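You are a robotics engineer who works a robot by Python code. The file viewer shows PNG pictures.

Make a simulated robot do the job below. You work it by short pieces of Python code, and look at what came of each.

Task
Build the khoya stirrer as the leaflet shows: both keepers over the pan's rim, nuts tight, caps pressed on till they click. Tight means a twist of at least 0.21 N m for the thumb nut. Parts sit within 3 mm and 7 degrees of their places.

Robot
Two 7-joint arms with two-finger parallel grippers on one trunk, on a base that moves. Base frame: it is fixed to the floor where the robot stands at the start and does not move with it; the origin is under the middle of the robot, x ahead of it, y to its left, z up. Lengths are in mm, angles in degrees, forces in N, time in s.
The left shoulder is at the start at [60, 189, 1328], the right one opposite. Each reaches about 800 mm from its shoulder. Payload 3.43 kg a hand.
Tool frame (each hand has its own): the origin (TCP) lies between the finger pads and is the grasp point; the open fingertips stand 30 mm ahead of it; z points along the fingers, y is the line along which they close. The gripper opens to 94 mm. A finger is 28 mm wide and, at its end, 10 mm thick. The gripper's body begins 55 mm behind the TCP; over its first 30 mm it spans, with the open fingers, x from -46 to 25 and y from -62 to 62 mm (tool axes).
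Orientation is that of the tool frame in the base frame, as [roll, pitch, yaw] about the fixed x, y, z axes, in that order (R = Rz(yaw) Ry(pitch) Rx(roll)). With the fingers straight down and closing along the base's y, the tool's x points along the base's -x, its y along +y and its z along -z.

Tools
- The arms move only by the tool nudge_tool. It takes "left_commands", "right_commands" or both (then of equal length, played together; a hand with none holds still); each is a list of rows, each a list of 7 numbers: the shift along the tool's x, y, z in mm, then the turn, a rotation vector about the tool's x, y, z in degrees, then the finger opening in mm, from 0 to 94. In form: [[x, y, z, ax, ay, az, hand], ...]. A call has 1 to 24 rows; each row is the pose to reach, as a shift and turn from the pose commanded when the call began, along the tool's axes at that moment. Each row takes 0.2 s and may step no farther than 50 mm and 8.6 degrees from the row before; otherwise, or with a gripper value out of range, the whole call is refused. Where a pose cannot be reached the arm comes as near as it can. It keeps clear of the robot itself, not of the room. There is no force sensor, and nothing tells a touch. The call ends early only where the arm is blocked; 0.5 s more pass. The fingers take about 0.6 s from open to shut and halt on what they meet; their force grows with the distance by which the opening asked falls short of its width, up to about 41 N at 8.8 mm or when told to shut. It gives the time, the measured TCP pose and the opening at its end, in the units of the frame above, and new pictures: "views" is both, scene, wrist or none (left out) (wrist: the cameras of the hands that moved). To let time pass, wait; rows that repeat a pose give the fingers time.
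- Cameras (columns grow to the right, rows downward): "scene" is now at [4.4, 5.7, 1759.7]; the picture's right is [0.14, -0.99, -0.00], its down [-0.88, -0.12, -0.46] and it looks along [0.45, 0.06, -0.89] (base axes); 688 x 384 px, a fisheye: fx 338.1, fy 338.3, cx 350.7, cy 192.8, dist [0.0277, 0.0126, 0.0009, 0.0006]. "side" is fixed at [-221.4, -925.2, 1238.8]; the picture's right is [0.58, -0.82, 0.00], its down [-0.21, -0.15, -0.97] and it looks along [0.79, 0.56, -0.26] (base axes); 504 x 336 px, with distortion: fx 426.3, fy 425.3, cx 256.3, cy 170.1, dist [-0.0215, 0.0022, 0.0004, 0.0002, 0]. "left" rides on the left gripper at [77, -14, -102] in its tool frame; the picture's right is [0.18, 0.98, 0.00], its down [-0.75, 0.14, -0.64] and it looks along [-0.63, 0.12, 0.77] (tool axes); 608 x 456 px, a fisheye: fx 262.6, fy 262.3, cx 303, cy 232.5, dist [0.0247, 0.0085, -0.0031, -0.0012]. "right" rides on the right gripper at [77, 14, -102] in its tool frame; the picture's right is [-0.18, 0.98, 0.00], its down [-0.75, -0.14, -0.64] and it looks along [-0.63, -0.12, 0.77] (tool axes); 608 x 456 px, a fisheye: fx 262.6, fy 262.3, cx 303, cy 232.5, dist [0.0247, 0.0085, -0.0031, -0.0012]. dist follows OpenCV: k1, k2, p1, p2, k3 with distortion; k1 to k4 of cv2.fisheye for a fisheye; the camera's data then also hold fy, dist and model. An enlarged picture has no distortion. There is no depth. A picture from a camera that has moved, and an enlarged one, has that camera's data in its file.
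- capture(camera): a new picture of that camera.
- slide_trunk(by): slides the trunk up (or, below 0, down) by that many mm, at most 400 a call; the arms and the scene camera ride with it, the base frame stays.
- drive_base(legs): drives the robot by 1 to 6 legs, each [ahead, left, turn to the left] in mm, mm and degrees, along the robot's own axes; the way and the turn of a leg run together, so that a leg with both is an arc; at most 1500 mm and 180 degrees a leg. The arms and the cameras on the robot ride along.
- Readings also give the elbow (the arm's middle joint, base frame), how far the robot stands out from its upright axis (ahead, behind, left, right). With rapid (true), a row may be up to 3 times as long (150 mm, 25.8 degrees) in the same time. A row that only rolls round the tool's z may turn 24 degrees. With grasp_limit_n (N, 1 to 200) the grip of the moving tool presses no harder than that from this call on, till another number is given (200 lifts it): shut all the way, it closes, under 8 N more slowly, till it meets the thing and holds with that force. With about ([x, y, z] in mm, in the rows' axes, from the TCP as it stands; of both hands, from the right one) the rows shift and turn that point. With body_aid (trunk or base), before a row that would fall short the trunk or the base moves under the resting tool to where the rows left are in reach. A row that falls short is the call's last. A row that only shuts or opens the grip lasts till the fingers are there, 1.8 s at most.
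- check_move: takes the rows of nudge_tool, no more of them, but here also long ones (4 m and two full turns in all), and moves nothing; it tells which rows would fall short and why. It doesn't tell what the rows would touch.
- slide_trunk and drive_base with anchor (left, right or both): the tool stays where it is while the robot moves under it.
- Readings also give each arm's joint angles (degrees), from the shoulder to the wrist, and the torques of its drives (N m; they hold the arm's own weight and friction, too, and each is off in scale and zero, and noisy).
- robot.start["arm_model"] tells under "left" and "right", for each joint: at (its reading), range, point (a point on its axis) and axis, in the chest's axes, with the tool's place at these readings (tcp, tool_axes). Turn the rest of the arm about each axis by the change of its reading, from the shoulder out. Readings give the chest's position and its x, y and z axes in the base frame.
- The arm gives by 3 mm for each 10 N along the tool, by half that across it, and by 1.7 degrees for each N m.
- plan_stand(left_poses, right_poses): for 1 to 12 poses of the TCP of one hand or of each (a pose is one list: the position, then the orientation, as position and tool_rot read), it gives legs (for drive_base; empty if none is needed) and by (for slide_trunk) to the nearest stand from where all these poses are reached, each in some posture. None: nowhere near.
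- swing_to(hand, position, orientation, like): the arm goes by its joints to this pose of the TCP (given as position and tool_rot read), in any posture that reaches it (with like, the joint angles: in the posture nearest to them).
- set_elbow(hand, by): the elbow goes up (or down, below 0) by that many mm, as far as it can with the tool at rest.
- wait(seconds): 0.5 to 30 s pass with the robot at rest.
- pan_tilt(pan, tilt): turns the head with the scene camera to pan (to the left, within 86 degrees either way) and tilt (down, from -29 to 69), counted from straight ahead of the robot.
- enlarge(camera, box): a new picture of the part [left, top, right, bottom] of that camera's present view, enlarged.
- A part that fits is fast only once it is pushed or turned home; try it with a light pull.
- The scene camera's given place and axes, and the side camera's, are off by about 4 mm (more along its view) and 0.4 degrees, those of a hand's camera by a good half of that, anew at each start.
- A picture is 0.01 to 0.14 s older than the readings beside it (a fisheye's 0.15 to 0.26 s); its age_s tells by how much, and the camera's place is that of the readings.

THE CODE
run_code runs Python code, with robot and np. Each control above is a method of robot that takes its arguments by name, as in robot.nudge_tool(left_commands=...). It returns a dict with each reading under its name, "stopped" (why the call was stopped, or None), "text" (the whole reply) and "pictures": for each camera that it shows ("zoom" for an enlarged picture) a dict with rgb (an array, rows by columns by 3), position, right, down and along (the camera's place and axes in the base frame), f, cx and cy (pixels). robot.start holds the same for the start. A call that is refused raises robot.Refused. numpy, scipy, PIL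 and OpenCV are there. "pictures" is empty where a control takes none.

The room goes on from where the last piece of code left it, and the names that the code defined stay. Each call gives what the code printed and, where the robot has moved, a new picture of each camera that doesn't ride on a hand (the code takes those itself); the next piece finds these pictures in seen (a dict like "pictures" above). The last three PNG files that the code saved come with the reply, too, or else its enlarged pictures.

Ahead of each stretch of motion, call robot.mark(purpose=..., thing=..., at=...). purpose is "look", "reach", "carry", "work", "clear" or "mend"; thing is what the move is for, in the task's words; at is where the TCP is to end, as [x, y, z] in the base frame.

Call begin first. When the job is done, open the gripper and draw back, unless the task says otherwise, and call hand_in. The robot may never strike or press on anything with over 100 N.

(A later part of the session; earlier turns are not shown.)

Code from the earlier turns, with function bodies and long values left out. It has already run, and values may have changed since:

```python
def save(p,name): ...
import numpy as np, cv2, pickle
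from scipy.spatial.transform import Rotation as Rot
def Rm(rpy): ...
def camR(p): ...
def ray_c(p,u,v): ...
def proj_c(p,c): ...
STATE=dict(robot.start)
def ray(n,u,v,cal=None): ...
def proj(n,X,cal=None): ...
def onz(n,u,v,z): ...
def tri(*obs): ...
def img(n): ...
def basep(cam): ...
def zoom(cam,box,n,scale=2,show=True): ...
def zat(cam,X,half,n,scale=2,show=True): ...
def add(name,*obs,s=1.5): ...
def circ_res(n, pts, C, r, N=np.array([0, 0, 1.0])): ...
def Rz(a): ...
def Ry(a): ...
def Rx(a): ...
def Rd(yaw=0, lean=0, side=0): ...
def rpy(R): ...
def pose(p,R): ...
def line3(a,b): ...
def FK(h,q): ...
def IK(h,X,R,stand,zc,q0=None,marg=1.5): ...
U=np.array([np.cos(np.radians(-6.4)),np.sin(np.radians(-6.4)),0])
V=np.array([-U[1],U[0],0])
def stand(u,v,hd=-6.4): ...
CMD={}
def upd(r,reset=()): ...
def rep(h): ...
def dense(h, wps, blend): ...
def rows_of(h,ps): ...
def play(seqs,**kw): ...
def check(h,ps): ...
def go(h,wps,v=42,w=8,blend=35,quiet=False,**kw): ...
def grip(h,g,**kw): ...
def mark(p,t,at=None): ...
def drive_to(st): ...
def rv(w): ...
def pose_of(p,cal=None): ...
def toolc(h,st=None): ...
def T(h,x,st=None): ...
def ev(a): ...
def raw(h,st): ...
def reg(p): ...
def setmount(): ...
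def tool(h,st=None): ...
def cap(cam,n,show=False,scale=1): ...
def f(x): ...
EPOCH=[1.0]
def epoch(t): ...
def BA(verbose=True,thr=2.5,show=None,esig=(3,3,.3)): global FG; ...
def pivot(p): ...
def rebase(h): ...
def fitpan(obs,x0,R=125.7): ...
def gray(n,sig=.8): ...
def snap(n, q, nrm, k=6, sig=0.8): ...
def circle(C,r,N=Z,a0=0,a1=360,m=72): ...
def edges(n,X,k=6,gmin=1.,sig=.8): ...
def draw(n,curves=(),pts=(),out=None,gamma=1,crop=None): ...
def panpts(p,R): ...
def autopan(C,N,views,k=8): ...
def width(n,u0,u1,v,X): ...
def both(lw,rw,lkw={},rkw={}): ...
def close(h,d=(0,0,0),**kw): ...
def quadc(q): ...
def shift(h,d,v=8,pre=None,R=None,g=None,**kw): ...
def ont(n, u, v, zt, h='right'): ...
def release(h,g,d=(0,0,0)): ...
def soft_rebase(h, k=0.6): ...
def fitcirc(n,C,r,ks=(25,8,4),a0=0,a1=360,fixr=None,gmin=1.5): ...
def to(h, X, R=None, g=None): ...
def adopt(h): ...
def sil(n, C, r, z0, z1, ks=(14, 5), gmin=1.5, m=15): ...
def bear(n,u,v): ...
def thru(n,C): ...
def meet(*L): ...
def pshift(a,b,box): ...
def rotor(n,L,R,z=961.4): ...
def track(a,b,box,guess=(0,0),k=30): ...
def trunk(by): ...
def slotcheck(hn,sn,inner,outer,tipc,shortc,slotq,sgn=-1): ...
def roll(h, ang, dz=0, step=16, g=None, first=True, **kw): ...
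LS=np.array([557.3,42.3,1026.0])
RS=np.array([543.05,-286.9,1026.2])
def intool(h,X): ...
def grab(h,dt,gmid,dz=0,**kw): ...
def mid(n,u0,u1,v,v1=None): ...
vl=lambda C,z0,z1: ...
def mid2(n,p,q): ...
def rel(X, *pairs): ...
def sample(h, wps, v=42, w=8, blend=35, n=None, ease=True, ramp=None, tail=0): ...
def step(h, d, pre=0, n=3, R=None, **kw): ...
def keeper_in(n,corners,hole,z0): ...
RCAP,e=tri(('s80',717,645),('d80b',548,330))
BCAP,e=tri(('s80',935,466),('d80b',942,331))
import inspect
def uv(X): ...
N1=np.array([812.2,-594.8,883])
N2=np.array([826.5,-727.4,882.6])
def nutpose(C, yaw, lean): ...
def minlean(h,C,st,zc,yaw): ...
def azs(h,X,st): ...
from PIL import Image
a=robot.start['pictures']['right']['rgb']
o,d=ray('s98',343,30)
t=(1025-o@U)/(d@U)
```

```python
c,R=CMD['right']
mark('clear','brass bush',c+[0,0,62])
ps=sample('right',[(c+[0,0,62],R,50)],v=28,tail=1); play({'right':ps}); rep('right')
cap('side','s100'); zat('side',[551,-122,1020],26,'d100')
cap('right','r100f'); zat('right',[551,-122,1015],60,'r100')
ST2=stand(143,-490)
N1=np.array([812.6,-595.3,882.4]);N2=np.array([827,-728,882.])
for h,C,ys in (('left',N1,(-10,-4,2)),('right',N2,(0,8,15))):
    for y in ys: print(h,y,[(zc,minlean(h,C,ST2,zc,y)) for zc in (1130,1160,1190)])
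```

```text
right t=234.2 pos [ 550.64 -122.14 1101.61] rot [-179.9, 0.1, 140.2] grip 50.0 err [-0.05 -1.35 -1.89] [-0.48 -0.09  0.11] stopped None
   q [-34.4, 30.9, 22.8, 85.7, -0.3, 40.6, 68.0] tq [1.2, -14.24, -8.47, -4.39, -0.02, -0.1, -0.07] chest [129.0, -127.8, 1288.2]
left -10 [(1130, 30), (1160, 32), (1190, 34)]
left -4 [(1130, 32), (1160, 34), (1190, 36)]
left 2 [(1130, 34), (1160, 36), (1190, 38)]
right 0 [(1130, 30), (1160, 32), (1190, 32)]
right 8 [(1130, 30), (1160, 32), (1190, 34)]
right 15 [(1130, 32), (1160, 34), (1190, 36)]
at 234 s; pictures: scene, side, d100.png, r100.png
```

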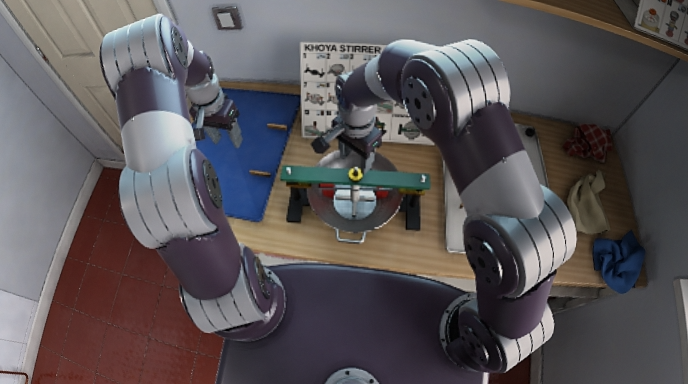

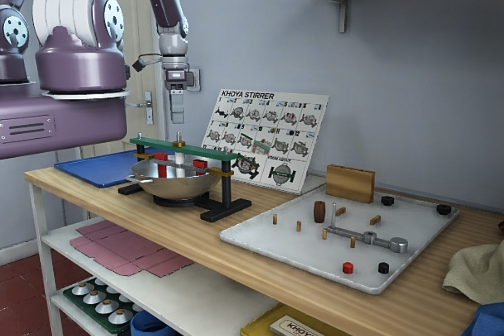

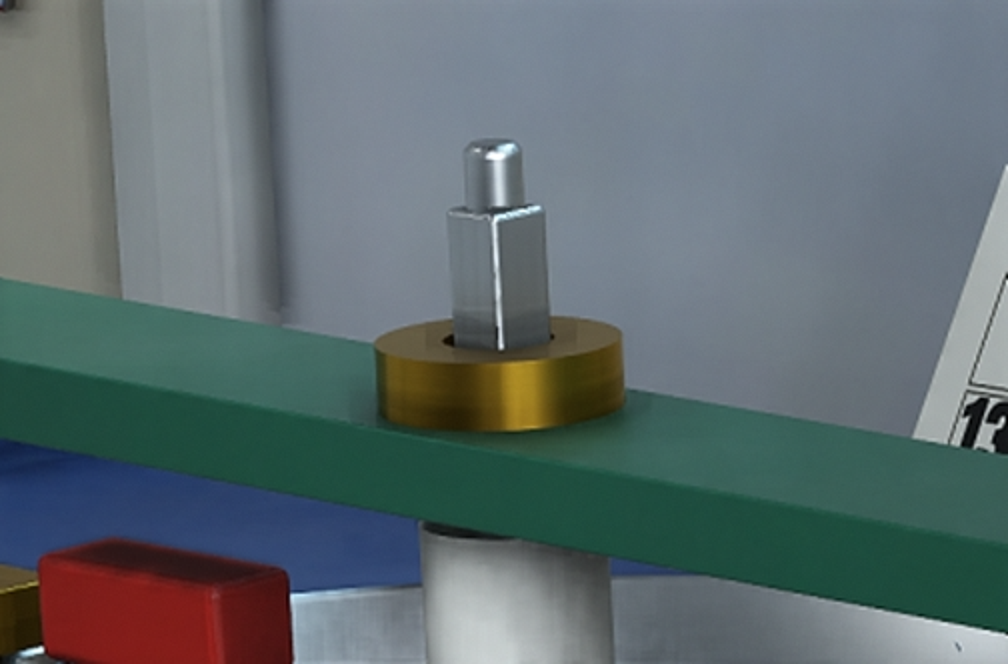

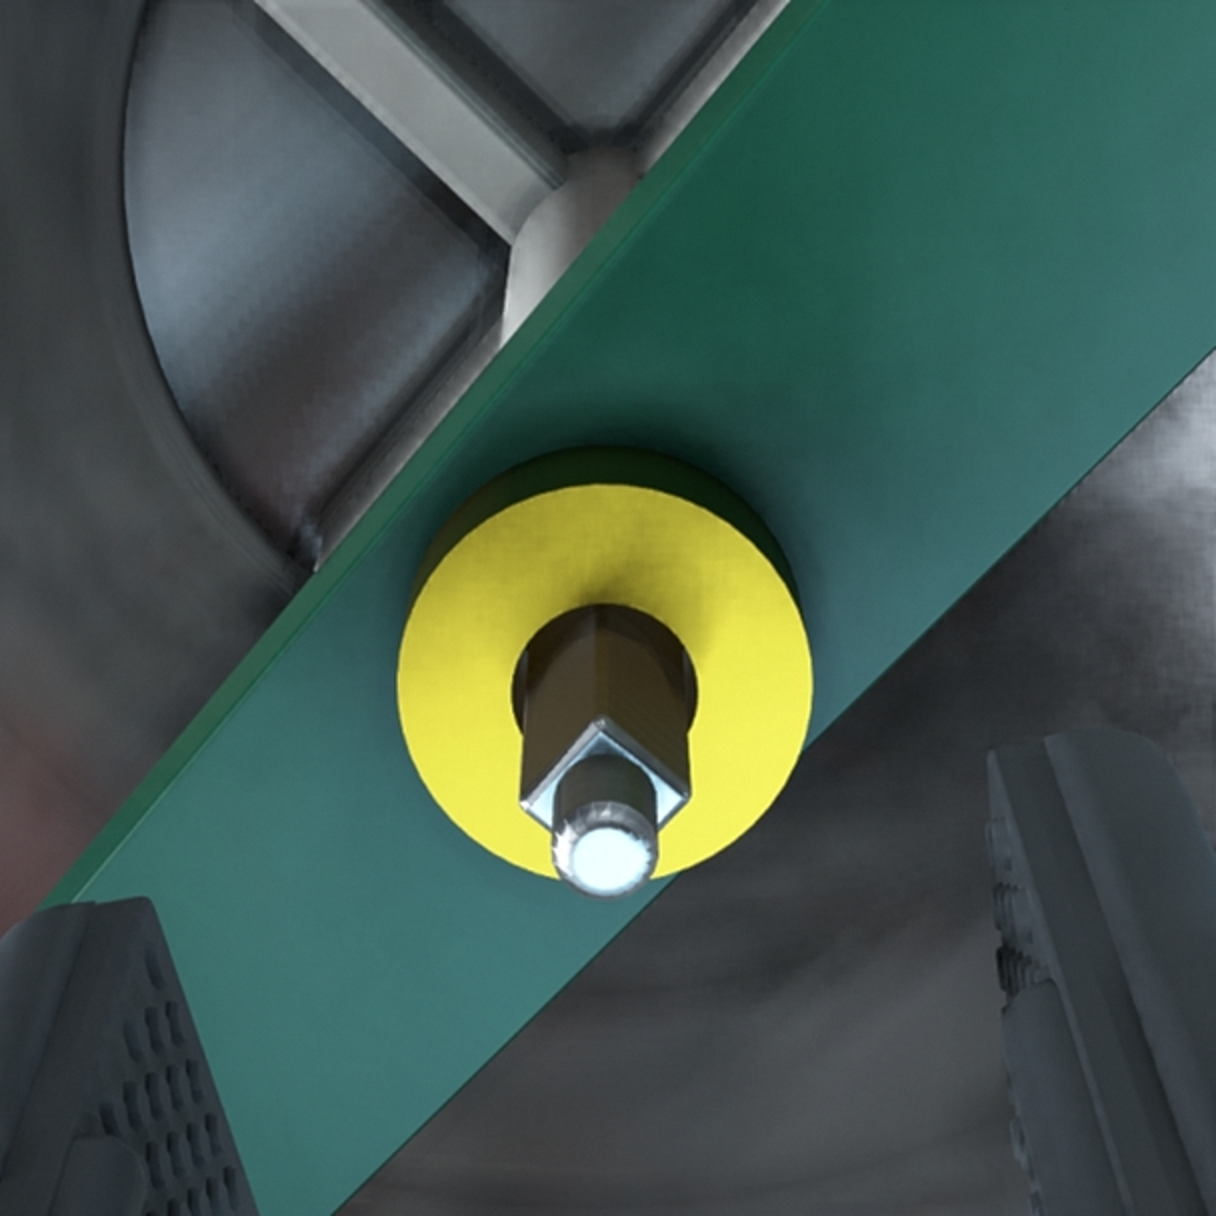

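```python
ST2=stand(145,-512)
mark('reach','thumb nuts',N2+[0,0,14])
drive_to(ST2); EPOCH.append(STATE['time'])
x,y,hd=STATE['robot x, y, heading']; ST2=(x,y,hd); print(uv([x,y,0]),hd,EPOCH)
rep('left');rep('right')
cap('scene','c101',True,2)
```

```text
time: 237.2
left_position: [558.7, -207.6, 1113.1]
left_tool_rot: [-179.6, -0.1, 168.1]
left_grip_width: 50.0
left_joint angles: [26.3, 25.5, 25.0, 89.9, 0.4, 39.7, -31.9]
left_joint torques: [0.55, -9.13, -10.53, -4.47, -0.03, 0.15, 0.03]
left_elbow: [366.5, -271.8, 1506.2]
right_position: [508.4, -518.5, 1101.5]
right_tool_rot: [-179.9, 0.0, 140.1]
right_grip_width: 50.0
right_joint angles: [-34.5, 30.9, 22.8, 85.7, -0.3, 40.7, 68.0]
right_joint torques: [0.63, -14.44, -8.69, -4.45, -0.04, -0.06, 0.0]
right_elbow: [328.1, -612.7, 1491.7]
trunk travel left (down, up): [-861.0, 129.0]
robot x, y, heading: [85.8, -524.1, -6.5]
stands out: [485.0, 246.0, 422.0, 279.0]
chest position: [89.4, -526.6, 1287.4]
chest axes: [[0.9934, -0.1148, -0.0016], [0.1148, 0.9934, -0.0005], [0.0017, 0.0003, 1.0]]
head pan, tilt: [7.8, 62.9]
[ 143.69 -511.27    0.  ] -6.5 [1.0, 237.2]
left t=237.2 pos [ 556.91 -207.78 1112.59] rot [-179.6, -0.1, 168.1] grip 50.0 err [0. 0. 0.] [0. 0. 0.] stopped None
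   q [26.3, 25.5, 25.0, 89.9, 0.4, 39.7, -31.9] tq [0.55, -9.13, -10.53, -4.47, -0.03, 0.15, 0.03] chest [89.4, -526.6, 1287.4]
right t=237.2 pos [ 508.85 -518.59 1101.13] rot [-179.9, 0.0, 140.1] grip 50.0 err [0. 0. 0.] [0. 0. 0.] stopped None
   q [-34.5, 30.9, 22.8, 85.7, -0.3, 40.7, 68.0] tq [0.63, -14.44, -8.69, -4.45, -0.04, -0.06, 0.0] chest [89.4, -526.6, 1287.4]
at 237 s; pictures: scene, side, c101.png
```

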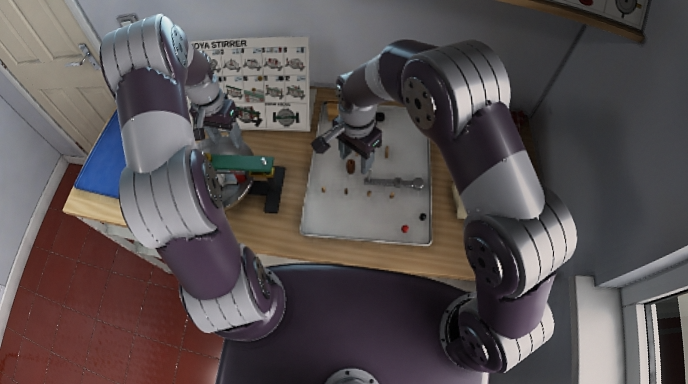

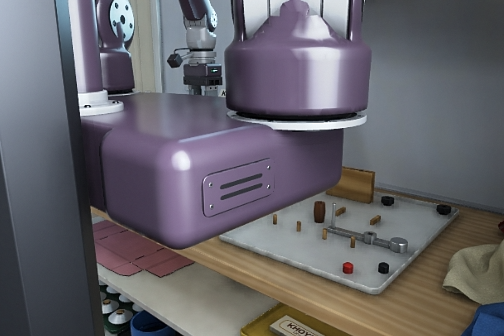

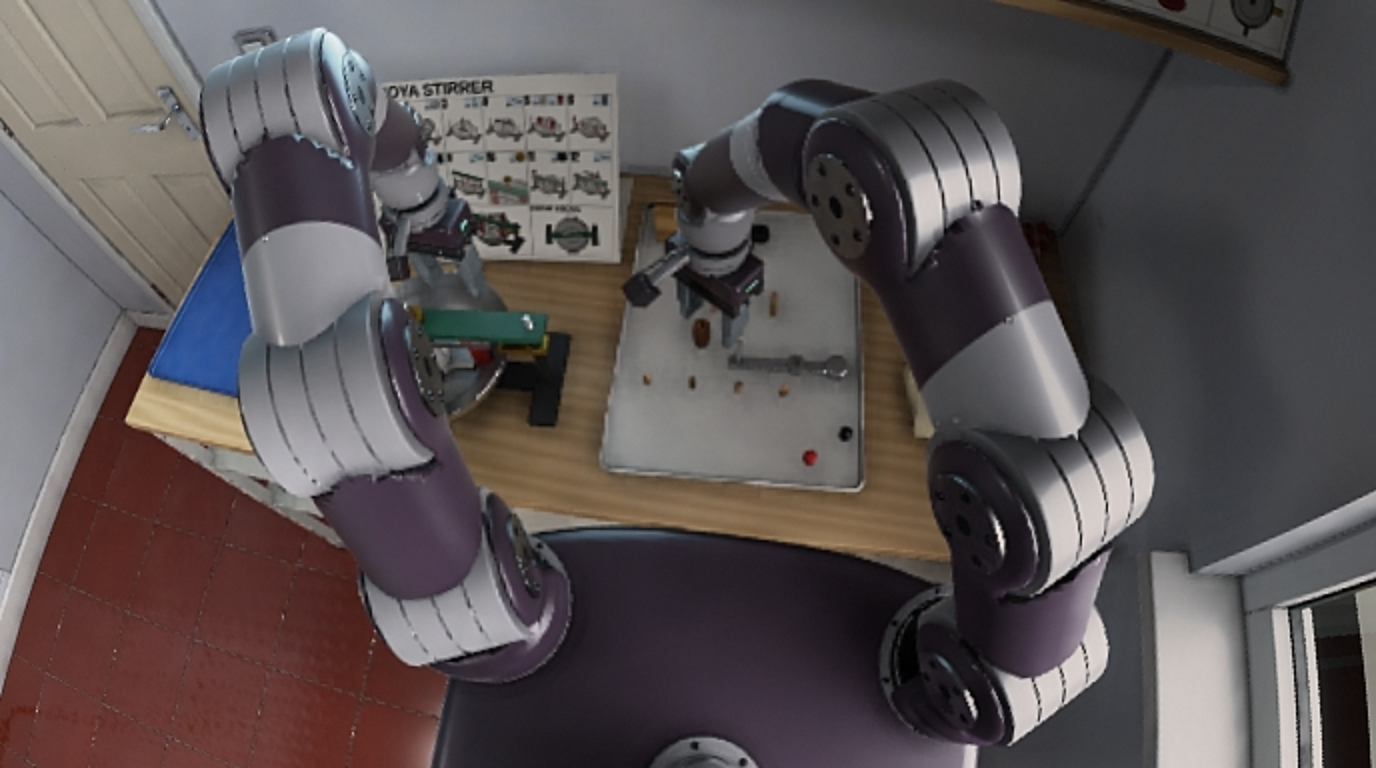

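```python
zat('scene',[560,-520,900],130,'c102')
draw('c102',[],[RS,N1,RCAP,BCAP,np.array([570.7,-641.9,881.3]),np.array([611.3,-505.1,909.5])])
DZ=140
XL,RL=nutpose(N1,-3,33); XR,RR=nutpose(N2,7,33)
print(XL,XR)
for h,X,R in (('left',XL,RL),('right',XR,RR)):
    for dz in (0,20): print(h,dz,IK(h,X+[0,0,dz],R,ST2,1287-DZ+0))
wl=[(XL+[0,0,DZ+40],RL,42),(XL+[0,0,DZ+6],RL,42)]; wr=[(XR+[0,0,DZ+40],RR,44),(XR+[0,0,DZ+6],RR,44)]
pl=sample('left',wl,tail=1); pr=sample('right',wr,tail=1); print(len(pl),len(pr))
N=max(len(pl),len(pr)); pl+= [pl[-1]]*(N-len(pl)); pr+=[pr[-1]]*(N-len(pr))
r=robot.check_move(left_commands=rows_of('left',pl),right_commands=rows_of('right',pr)); print(r['text'])
```

```text
[ 800.28 -594.65  899.19] [ 814.75 -729.5   898.79]
left 0 (np.float64(3.62212771693833e-07), array([-18.86,  83.31,  -3.03,  35.78, -21.36,  34.89,  36.79]))
left 20 (np.float64(8.340925072171304e-08), array([-18.86,  87.58, -17.99,  46.12, -21.18,  35.22,  36.57]))
right 0 (np.float64(1.1924881836481115e-07), array([ -3.87,  82.69,   4.42,  25.28,   9.21,  35.35, -15.59]))
right 20 (np.float64(1.533543524761746e-07), array([ -3.86,  81.79,  -3.17,  35.18,   9.55,  33.97, -16.  ]))
17 15
every row is in reach
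at 237 s; pictures: scene, side, c102.png
```

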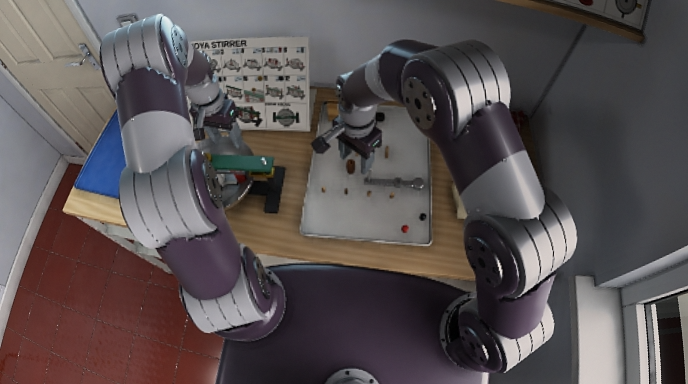

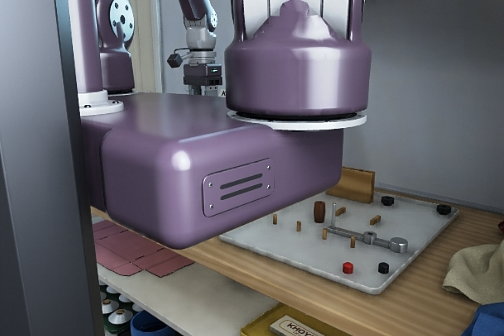

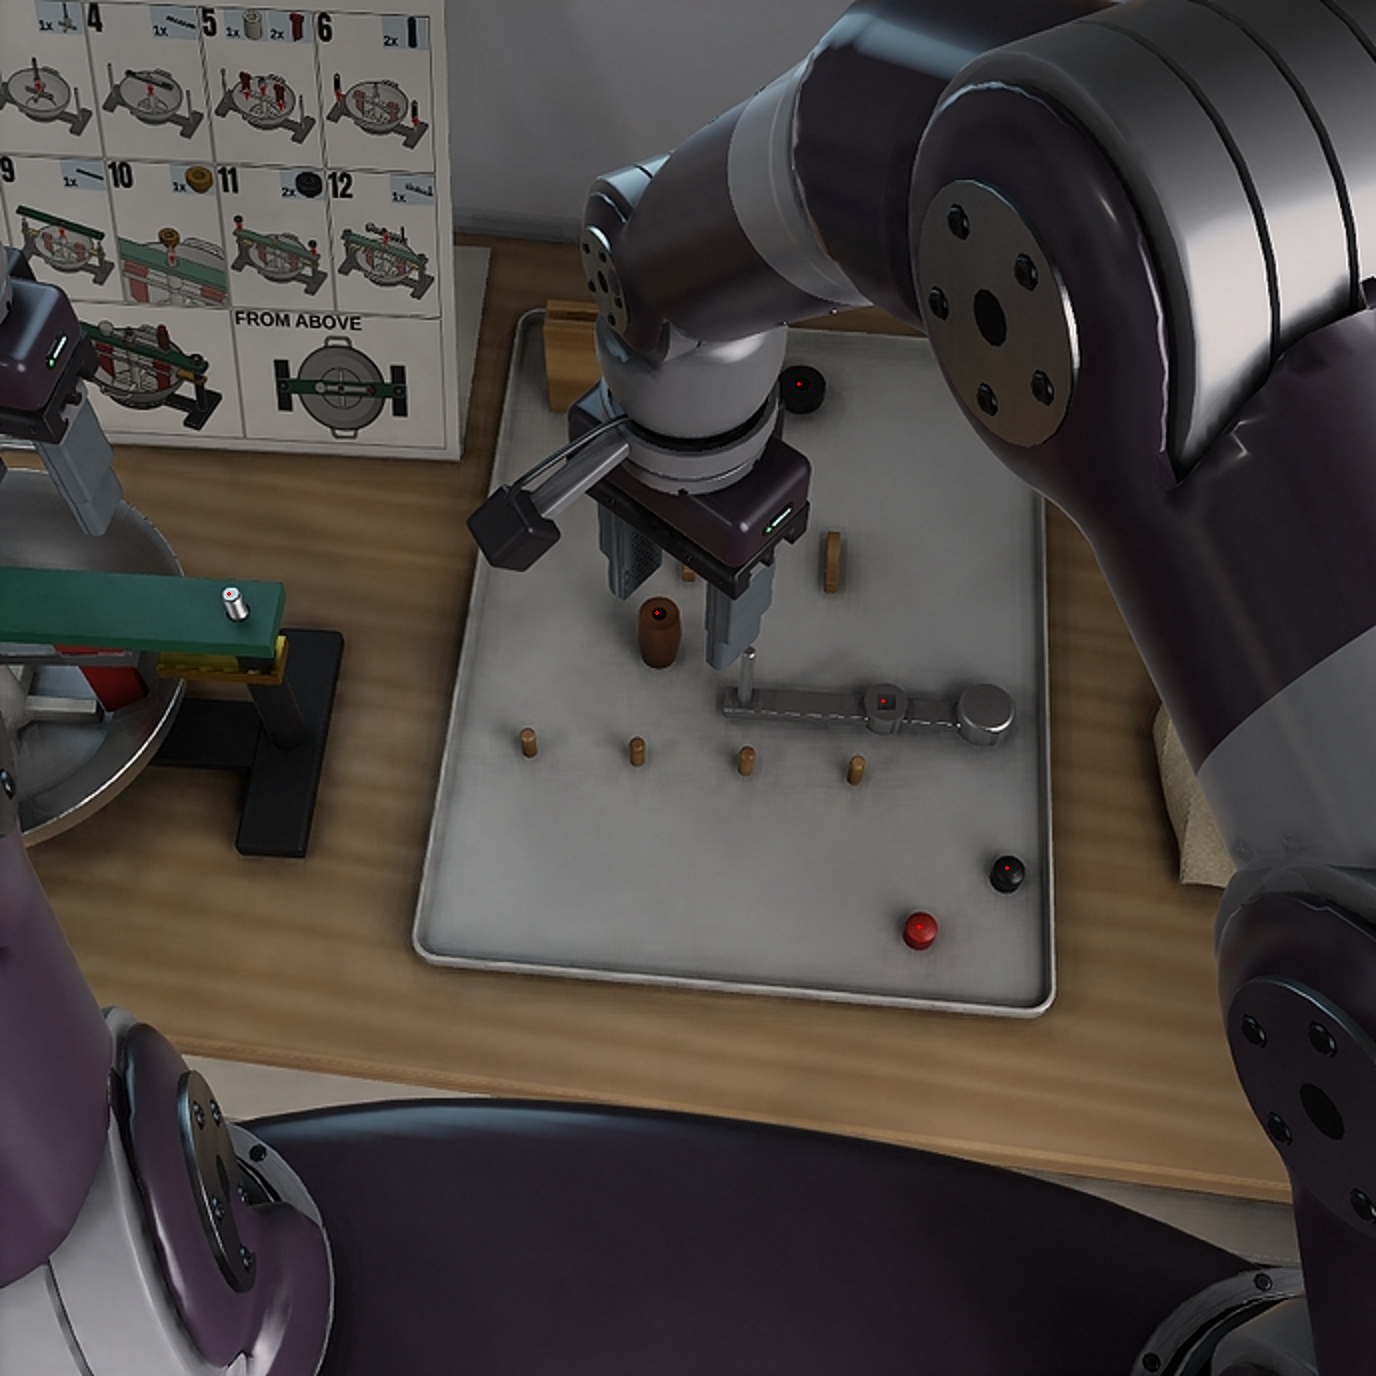

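```python
mark('reach','thumb nuts',XR)
pr=sample('right',wr,tail=1,v=38,w=7.2); print(len(pr))
pl=sample('left',wl,tail=1)
N=max(len(pl),len(pr)); pl+= [pl[-1]]*(N-len(pl)); pr+=[pr[-1]]*(N-len(pr))
play({'left':pl,'right':pr}); rep('left'); rep('right')
cap('left','l103f'); zat('left',N1,60,'l103'); cap('right','r103f'); zat('right',N2,60,'r103')
cap('side','s103'); zat('side',[815,-660,930],80,'d103')
```

```text
16
left t=241.5 pos [ 802.86 -593.77 1046.21] rot [-179.9, 32.8, 177.1] grip 42.1 err [2.58 0.88 1.02] [-0.03  0.26  0.05] stopped None
   q [-18.4, 75.7, 7.5, 33.7, -21.3, 34.0, 36.8] tq [-0.36, -14.16, -13.03, -5.69, -0.23, -0.43, 0.07] chest [90.5, -525.9, 1287.5]
right t=241.5 pos [ 813.06 -728.36 1046.72] rot [179.7, 33.0, -173.4] grip 44.1 err [-1.69  1.14  1.94] [ 0.16 -0.08 -0.08] stopped None
   q [-4.4, 77.8, 4.2, 34.2, 9.8, 31.3, -15.8] tq [1.37, -20.63, -10.6, -6.05, 0.04, -0.67, 0.0] chest [90.5, -525.9, 1287.5]
at 241 s; pictures: scene, side, l103.png, r103.png, d103.png
```

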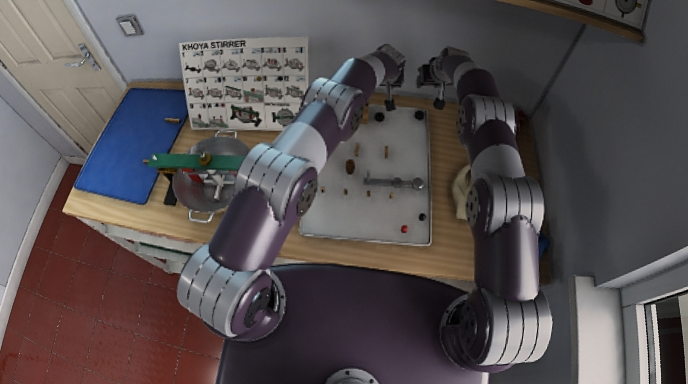

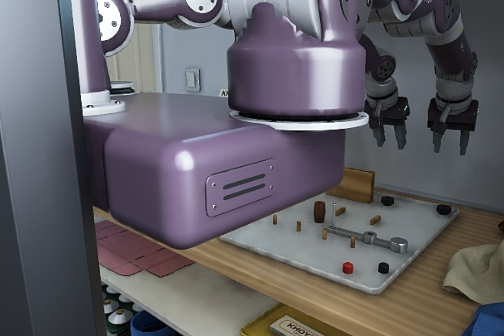

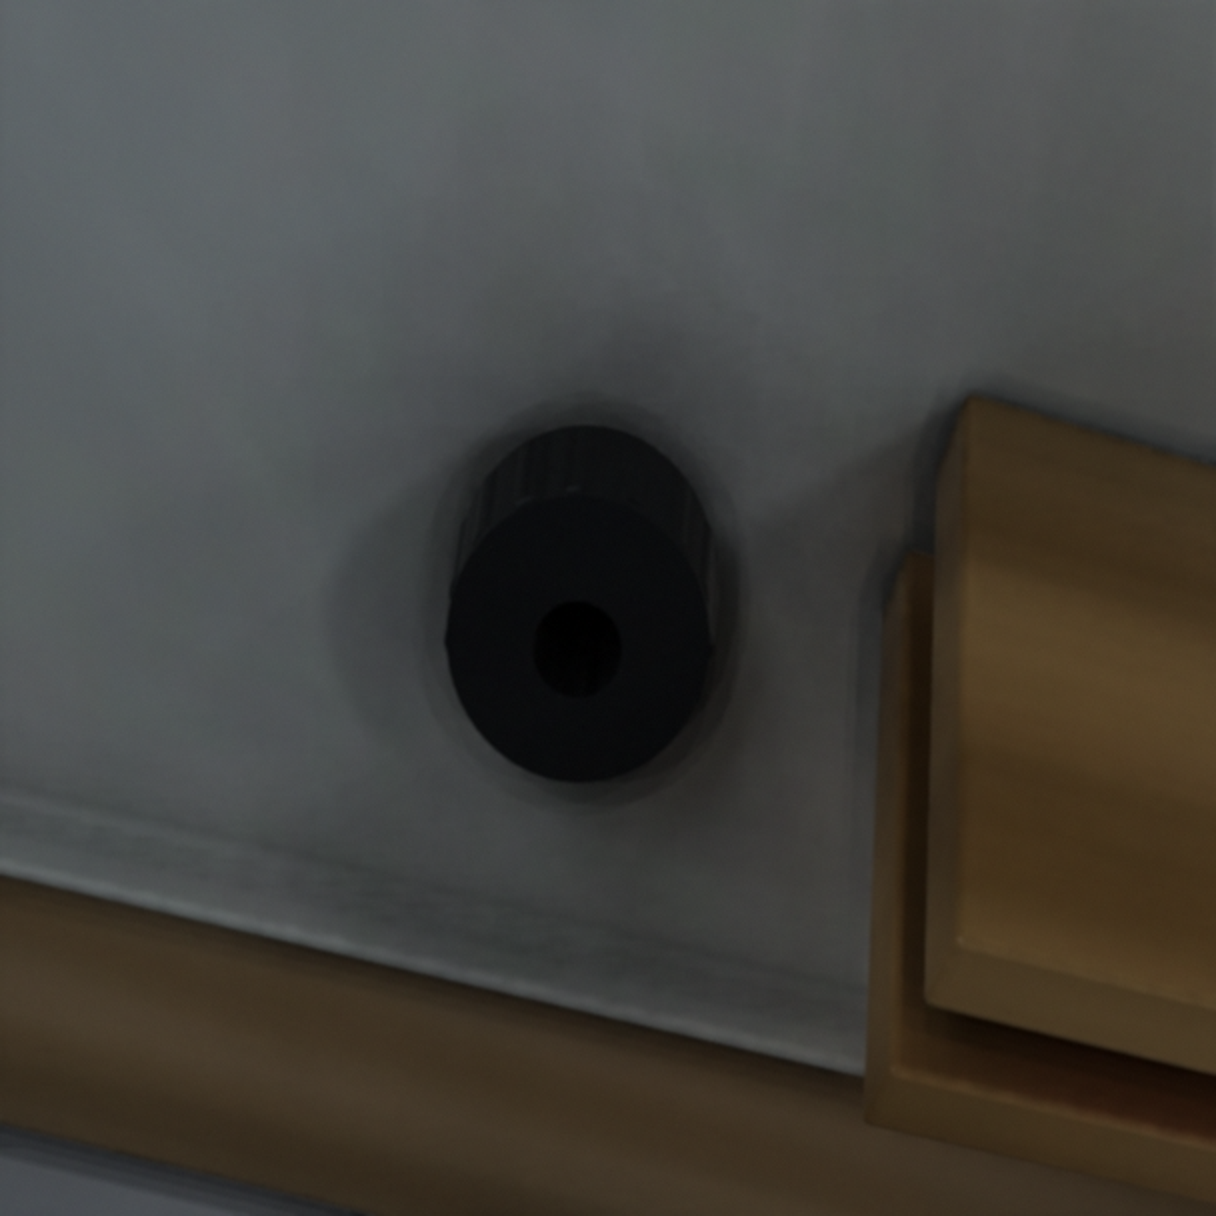

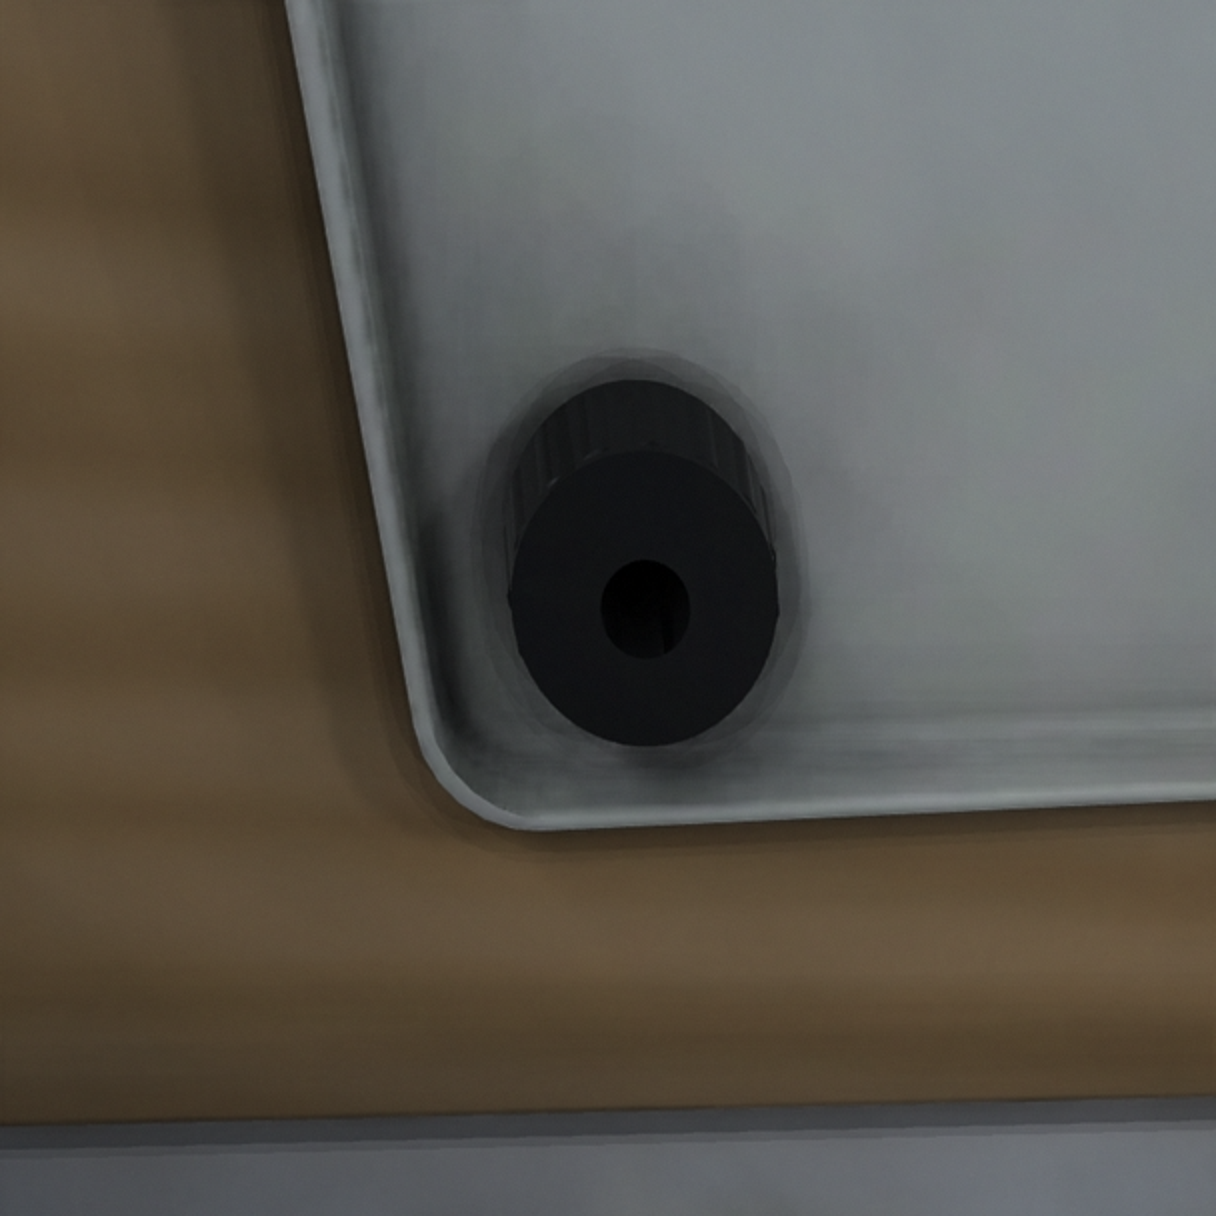

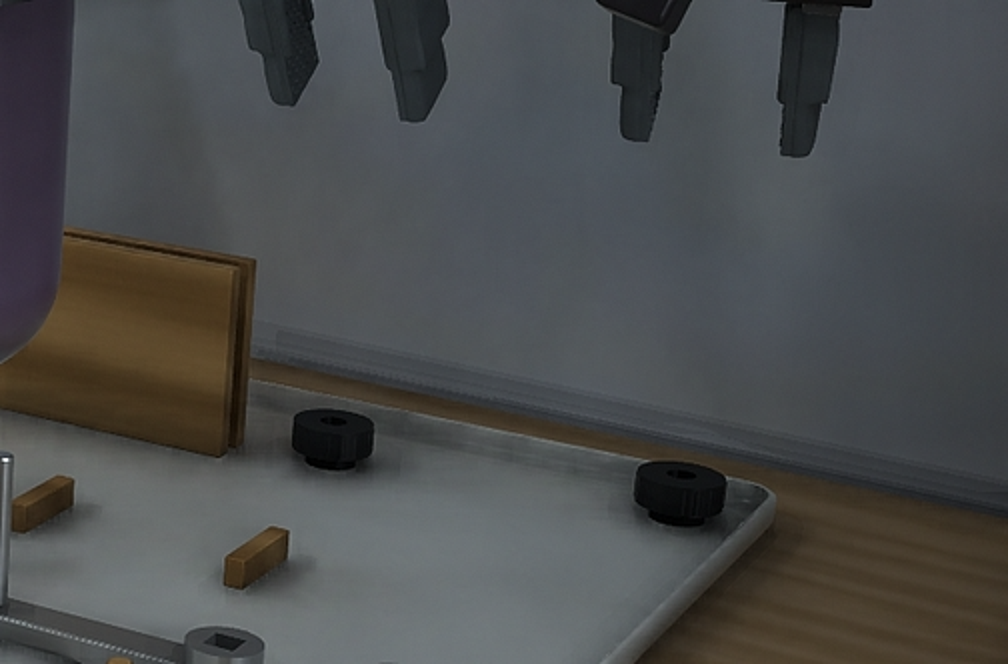

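```python
def hframe(h,X,yaw):  # forward, left, z relative to the tip centre of the fingers
    d=np.array(X)-T(h,[0,0,30]); return np.array([d@ev(yaw),d@ev(yaw+90),X[2]])
for h,n,C,hp,sp,yaw in (('left','l103',N1,(577,648),(334,421),-3),('right','r103',N2,(645,609),(681,474),7)):
    X,e=tri((n,*hp),('d103',*sp)); print(h,'tri',X,e)
    for z in (881,882.4):
        X=onz(n,*hp,z); print(z,X,hframe(h,X,yaw))
    print(fitcirc(n,onz(n,*hp,882),16,ks=(12,6,3),a0=yaw-80,a1=yaw+80))
for nm,p,z in (('rack front top',(927,1003),945),('rack back top',(866,1122),945),('front bottom',(972,395),864.3),('back bottom',(908,550),864.3)):
    print(nm,hframe('left',onz('l103',*p,z),-3))
for nm,p,z in (('rim outer',(378,520),873),('rim inner',(398,520),874),('rim outer',(405,680),873),('rim inner',(424,680),874),('floor',(440,520),864.3),('far rim',(640,826),874),('far rim in',(640,803),874)):
    print(nm,hframe('right',onz('r103',*p,z),7))
print(tri(('r103',450,790),('d103',772,492)))
```

```text
left tri [ 814.89 -595.74  880.87] [0.52 0.52]
881 [ 815.07 -596.21  881.  ] [ -3.9   -1.79 881.  ]
882.4 [ 814.16 -596.24  882.4 ] [ -4.81  -1.86 882.4 ]
(array([ 814.63, -596.21,  882.  ]), np.float64(15.966072625237876), 72, np.float64(0.07780342213726182))
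right tri [ 827.64 -727.64  880.96] [0.69 0.69]
881 [ 827.39 -726.97  881.  ] [ -1.99  -0.41 881.  ]
882.4 [ 826.5  -726.98  882.4 ] [ -2.88  -0.31 882.4 ]
(array([ 826.87, -726.97,  882.  ]), np.float64(15.93405039114399), 72, np.float64(0.2241286019247558))
rack front top [-20.91  36.83 945.  ]
rack back top [ -5.13  36.66 945.  ]
front bottom [-28.9   37.01 864.3 ]
back bottom [-13.02  36.26 864.3 ]
rim outer [-13.   -29.26 873.  ]
rim inner [-13.06 -26.82 874.  ]
rim outer [  4.32 -32.75 873.  ]
rim inner [  4.22 -30.22 874.  ]
floor [ -6.5 -23.7 864.3]
far rim [ 29.23  -7.94 874.  ]
far rim in [ 26.04  -7.17 874.  ]
(array([ 853.45, -756.67,  871.57]), array([0.67, 0.67]))
at 241 s; pictures: none, as the robot has not moved
```

```python
N1=np.array([815.0,-596.1,881]);N2=np.array([827.4,-727.0,881.])
RR2=Rd(5,35); tipR=np.r_[(N2+ev(5)*8+ev(95)*2)[:2],871.3+14*np.sin(np.radians(35))]; XR2=tipR-30*RR2[:,2]
tipL=np.r_[(N1+ev(-3)*4.5+ev(87)*-1.7)[:2],873.8]; XL2=tipL-30*RL[:,2]
print(XL2,XR2,IK('right',XR2,RR2,ST2,1157),IK('left',XL2,RL,ST2,1157))
eL=tool('left')[0]-CMD['left'][0]; eR=tool('right')[0]-CMD['right'][0]
tl=XL2+[0,0,142]-eL; tr=XR2+[0,0,142]-eR
cl,_=CMD['left']; cr,Rr=CMD['right']
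print(tl-cl,tr-cr)
Rm=rv(.8*Rot.from_matrix(RR2@Rr.T).as_rotvec(degrees=True))@Rr
seq={'left':[(cl+.8*(tl-cl),RL,42),(tl,RL,42)],'right':[(cr+.8*(tr-cr),Rm,41),(tr,RR2,41)]}
r=robot.check_move(**{h+'_commands':rows_of(h,p) for h,p in seq.items()}); print(r['text'])
if 'every row' in r['text']:
    play(seq); rep('left'); rep('right')
    print(hframe('left',N1,-3),hframe('right',N2,5))
    trunk(-130); rep('left'); rep('right')
    print(hframe('left',N1,-3),hframe('right',N2,5))
    cap('left','l104f'); zat('left',N1,70,'l104'); cap('right','r104f'); zat('right',N2,70,'r104')
    cap('side','s104'); zat('side',[815,-660,900],60,'d104')
```

```text
[ 803.09 -597.18  898.96] [ 818.05 -725.81  903.9 ] (np.float64(3.654904010233366e-07), array([ -4.55,  86.78,  -7.89,  38.07,   8.53,  28.52, -13.16])) (np.float64(3.1192425874553255e-09), array([-18.97,  86.23,   0.01,  26.61, -19.9 ,  37.94,  35.03]))
[ 0.23 -3.41 -5.25] [ 4.99  2.55 -0.82]
every row is in reach
Traceback (most recent call last):
  File "code6", line 68, in basep
    if cam not in BASEP or BASEP[cam][1]!=STATE['time']: cap(cam,'_%s_%.2f'%(cam,STATE['time']))
                                                         ~~~^^^^^^^^^^^^^^^^^^^^^^^^^^^^^^^^^^^^
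  File "code28", line 24, in cap
    p=_cap(cam,n,show,scale); reg(p); return p
                              ~~~^^^
  File "code28", line 7, in reg
    HP[k]=(np.array(p['position'],float),p['R0']); o,R=raw(h,p['state']); m=np.diag([1,-1 if h=='left' else 1,1.])
                                                       ~~~^^^^^^^^^^^^^^
  File "code28", line 3, in raw
    def raw(h,st): return np.array(st[h+'_position'],float),Rm(st[h+'_tool_rot'])
                                                            ~~^^^^^^^^^^^^^^^^^^^
TypeError: 'numpy.ndarray' object is not callable
at 242 s; pictures: scene, side
```

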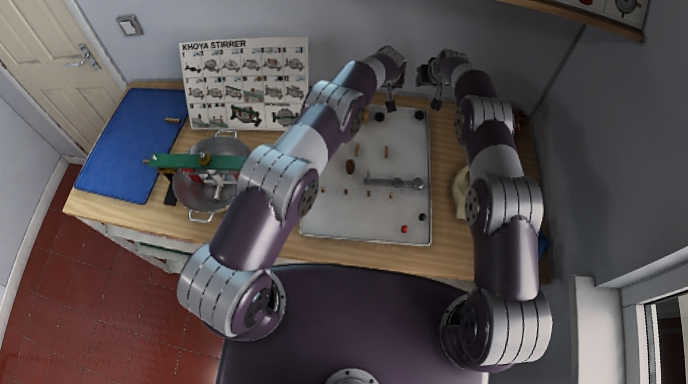

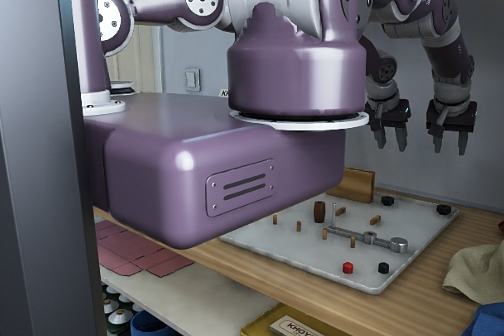

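```python
def Rm(rpy): return Rot.from_euler('xyz',rpy,degrees=True).as_matrix()
import types,builtins,dis
used=set()
def walk(co):
    for i in dis.get_instructions(co):
        if i.opname=='LOAD_GLOBAL': used.add(i.argval)
    for c_ in co.co_consts:
        if isinstance(c_,types.CodeType): walk(c_)
for k_,f_ in list(globals().items()):
    if isinstance(f_,types.FunctionType) and f_.__globals__ is globals(): walk(f_.__code__)
print({k:type(globals().get(k)).__name__ for k in sorted(used) if not hasattr(builtins,k)})
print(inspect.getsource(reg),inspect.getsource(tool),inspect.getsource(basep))
cap('left','l104f'); cap('right','r104f')
rep('left'); rep('right')
zat('left',N1,60,'l104',show=False); zat('right',N2,60,'r104',show=False)
for h,n,C,yaw in (('left','l104',N1,-3),('right','r104',N2,5)):
    X=fitcirc(n,C,16,ks=(25,8,3),a0=yaw-80,a1=yaw+80); print(X,hframe(h,X[0],yaw))
```

```text
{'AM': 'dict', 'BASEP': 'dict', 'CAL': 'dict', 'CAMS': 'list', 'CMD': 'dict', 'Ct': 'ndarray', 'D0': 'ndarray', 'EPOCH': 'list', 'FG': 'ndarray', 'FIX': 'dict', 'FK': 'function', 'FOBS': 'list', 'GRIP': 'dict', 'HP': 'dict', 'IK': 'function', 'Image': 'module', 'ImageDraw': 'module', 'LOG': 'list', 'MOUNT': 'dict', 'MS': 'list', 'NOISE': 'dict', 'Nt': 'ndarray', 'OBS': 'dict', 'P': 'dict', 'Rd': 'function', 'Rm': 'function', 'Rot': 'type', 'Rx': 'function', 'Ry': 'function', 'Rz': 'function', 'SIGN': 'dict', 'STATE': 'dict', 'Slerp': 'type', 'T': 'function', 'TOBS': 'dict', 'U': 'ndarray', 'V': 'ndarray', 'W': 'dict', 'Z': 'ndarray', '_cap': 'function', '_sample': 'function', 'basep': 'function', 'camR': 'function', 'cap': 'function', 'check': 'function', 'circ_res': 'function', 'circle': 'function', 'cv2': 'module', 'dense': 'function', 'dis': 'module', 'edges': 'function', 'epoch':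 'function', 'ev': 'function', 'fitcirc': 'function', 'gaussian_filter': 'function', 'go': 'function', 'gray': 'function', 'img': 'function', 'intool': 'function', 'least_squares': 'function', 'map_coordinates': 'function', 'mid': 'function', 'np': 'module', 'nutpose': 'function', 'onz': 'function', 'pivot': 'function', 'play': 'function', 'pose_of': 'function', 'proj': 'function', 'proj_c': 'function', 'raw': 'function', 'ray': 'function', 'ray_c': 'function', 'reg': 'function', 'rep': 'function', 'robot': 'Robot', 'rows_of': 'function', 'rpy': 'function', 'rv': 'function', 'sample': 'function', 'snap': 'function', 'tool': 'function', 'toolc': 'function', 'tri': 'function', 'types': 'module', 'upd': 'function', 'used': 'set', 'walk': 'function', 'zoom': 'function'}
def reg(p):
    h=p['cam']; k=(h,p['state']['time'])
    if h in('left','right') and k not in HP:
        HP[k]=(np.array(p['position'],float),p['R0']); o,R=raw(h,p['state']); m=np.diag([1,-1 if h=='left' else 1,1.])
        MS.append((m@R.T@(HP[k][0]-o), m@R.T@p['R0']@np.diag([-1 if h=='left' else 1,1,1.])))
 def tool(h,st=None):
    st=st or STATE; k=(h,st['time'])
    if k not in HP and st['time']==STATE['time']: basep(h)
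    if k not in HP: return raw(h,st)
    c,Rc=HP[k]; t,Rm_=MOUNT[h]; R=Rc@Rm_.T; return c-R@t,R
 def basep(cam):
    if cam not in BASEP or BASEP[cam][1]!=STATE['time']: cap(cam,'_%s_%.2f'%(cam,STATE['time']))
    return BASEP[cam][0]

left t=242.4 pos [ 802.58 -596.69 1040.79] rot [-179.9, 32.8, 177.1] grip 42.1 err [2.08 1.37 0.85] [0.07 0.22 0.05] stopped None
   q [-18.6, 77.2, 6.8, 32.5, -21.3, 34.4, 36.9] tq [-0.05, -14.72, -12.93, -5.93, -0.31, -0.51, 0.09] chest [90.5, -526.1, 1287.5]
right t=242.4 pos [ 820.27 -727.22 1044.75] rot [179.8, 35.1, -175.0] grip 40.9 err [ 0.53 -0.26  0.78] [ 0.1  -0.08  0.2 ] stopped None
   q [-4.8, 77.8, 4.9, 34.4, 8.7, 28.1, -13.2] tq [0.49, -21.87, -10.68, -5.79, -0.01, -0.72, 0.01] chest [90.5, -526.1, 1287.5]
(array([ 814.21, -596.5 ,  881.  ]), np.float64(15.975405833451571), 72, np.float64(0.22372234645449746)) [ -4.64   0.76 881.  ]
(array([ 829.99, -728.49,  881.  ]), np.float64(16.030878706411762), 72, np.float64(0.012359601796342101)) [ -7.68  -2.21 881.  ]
at 242 s; pictures: 827_zoom.png, 828_zoom.png
```

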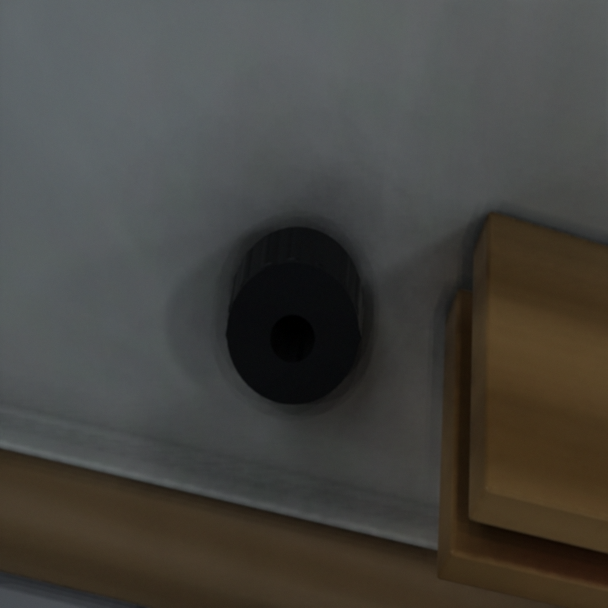

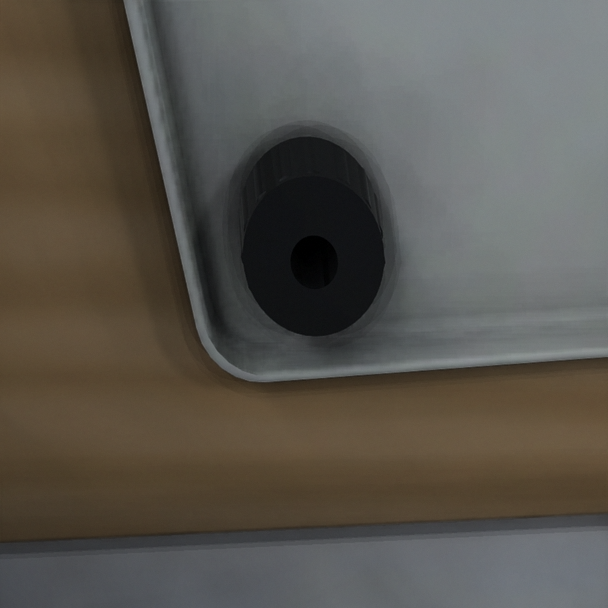

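```python
trunk(-130)
cap('left','l105f'); cap('right','r105f'); rep('left'); rep('right')
zat('left',N1,80,'l105'); zat('right',N2,80,'r105')
cap('side','s105'); zat('side',[815,-660,900],60,'d105')
for h,n,C,yaw in (('left','l105',N1,-3),('right','r105',N2,5)):
    X=fitcirc(n,C,16,ks=(40,8,3),a0=yaw-60,a1=yaw+60); print(X,hframe(h,X[0],yaw),T(h,[0,0,30]))
```

```text
None [90.9, -528.5, 1162.2]
left t=244.8 pos [ 800.99 -598.21  910.64] rot [-179.9, 32.8, 177.1] grip 42.1 err [ 0.48 -0.15  0.7 ] [-0.05  0.24 -0.06] stopped None
   q [-18.6, 77.5, 7.5, 31.4, -21.3, 34.5, 36.9] tq [-0.12, -14.62, -13.03, -5.73, -0.29, -0.48, 0.09] chest [90.9, -528.5, 1162.2]
right t=244.8 pos [ 820.09 -726.01  916.49] rot [179.8, 35.1, -175.0] grip 40.9 err [0.34 0.95 2.52] [ 0.1  -0.1   0.25] stopped None
   q [-4.9, 77.9, 5.9, 33.1, 8.5, 28.2, -13.1] tq [1.27, -21.0, -10.66, -6.12, 0.06, -0.71, -0.06] chest [90.9, -528.5, 1162.2]
(array([ 812.45, -597.96,  881.  ]), np.float64(15.86744405322241), 72, np.float64(0.023113892634523393)) [ -4.8   0.9 881. ] [ 817.2  -599.11  885.41]
(array([ 830.6, -729. ,  881. ]), np.float64(17.911331682906923), 59, np.float64(0.5463768441103289)) [ -7.04  -4.01 881.  ] [ 837.27 -724.39  891.95]
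at 245 s; pictures: scene, side, l105.png, r105.png, d105.png
```

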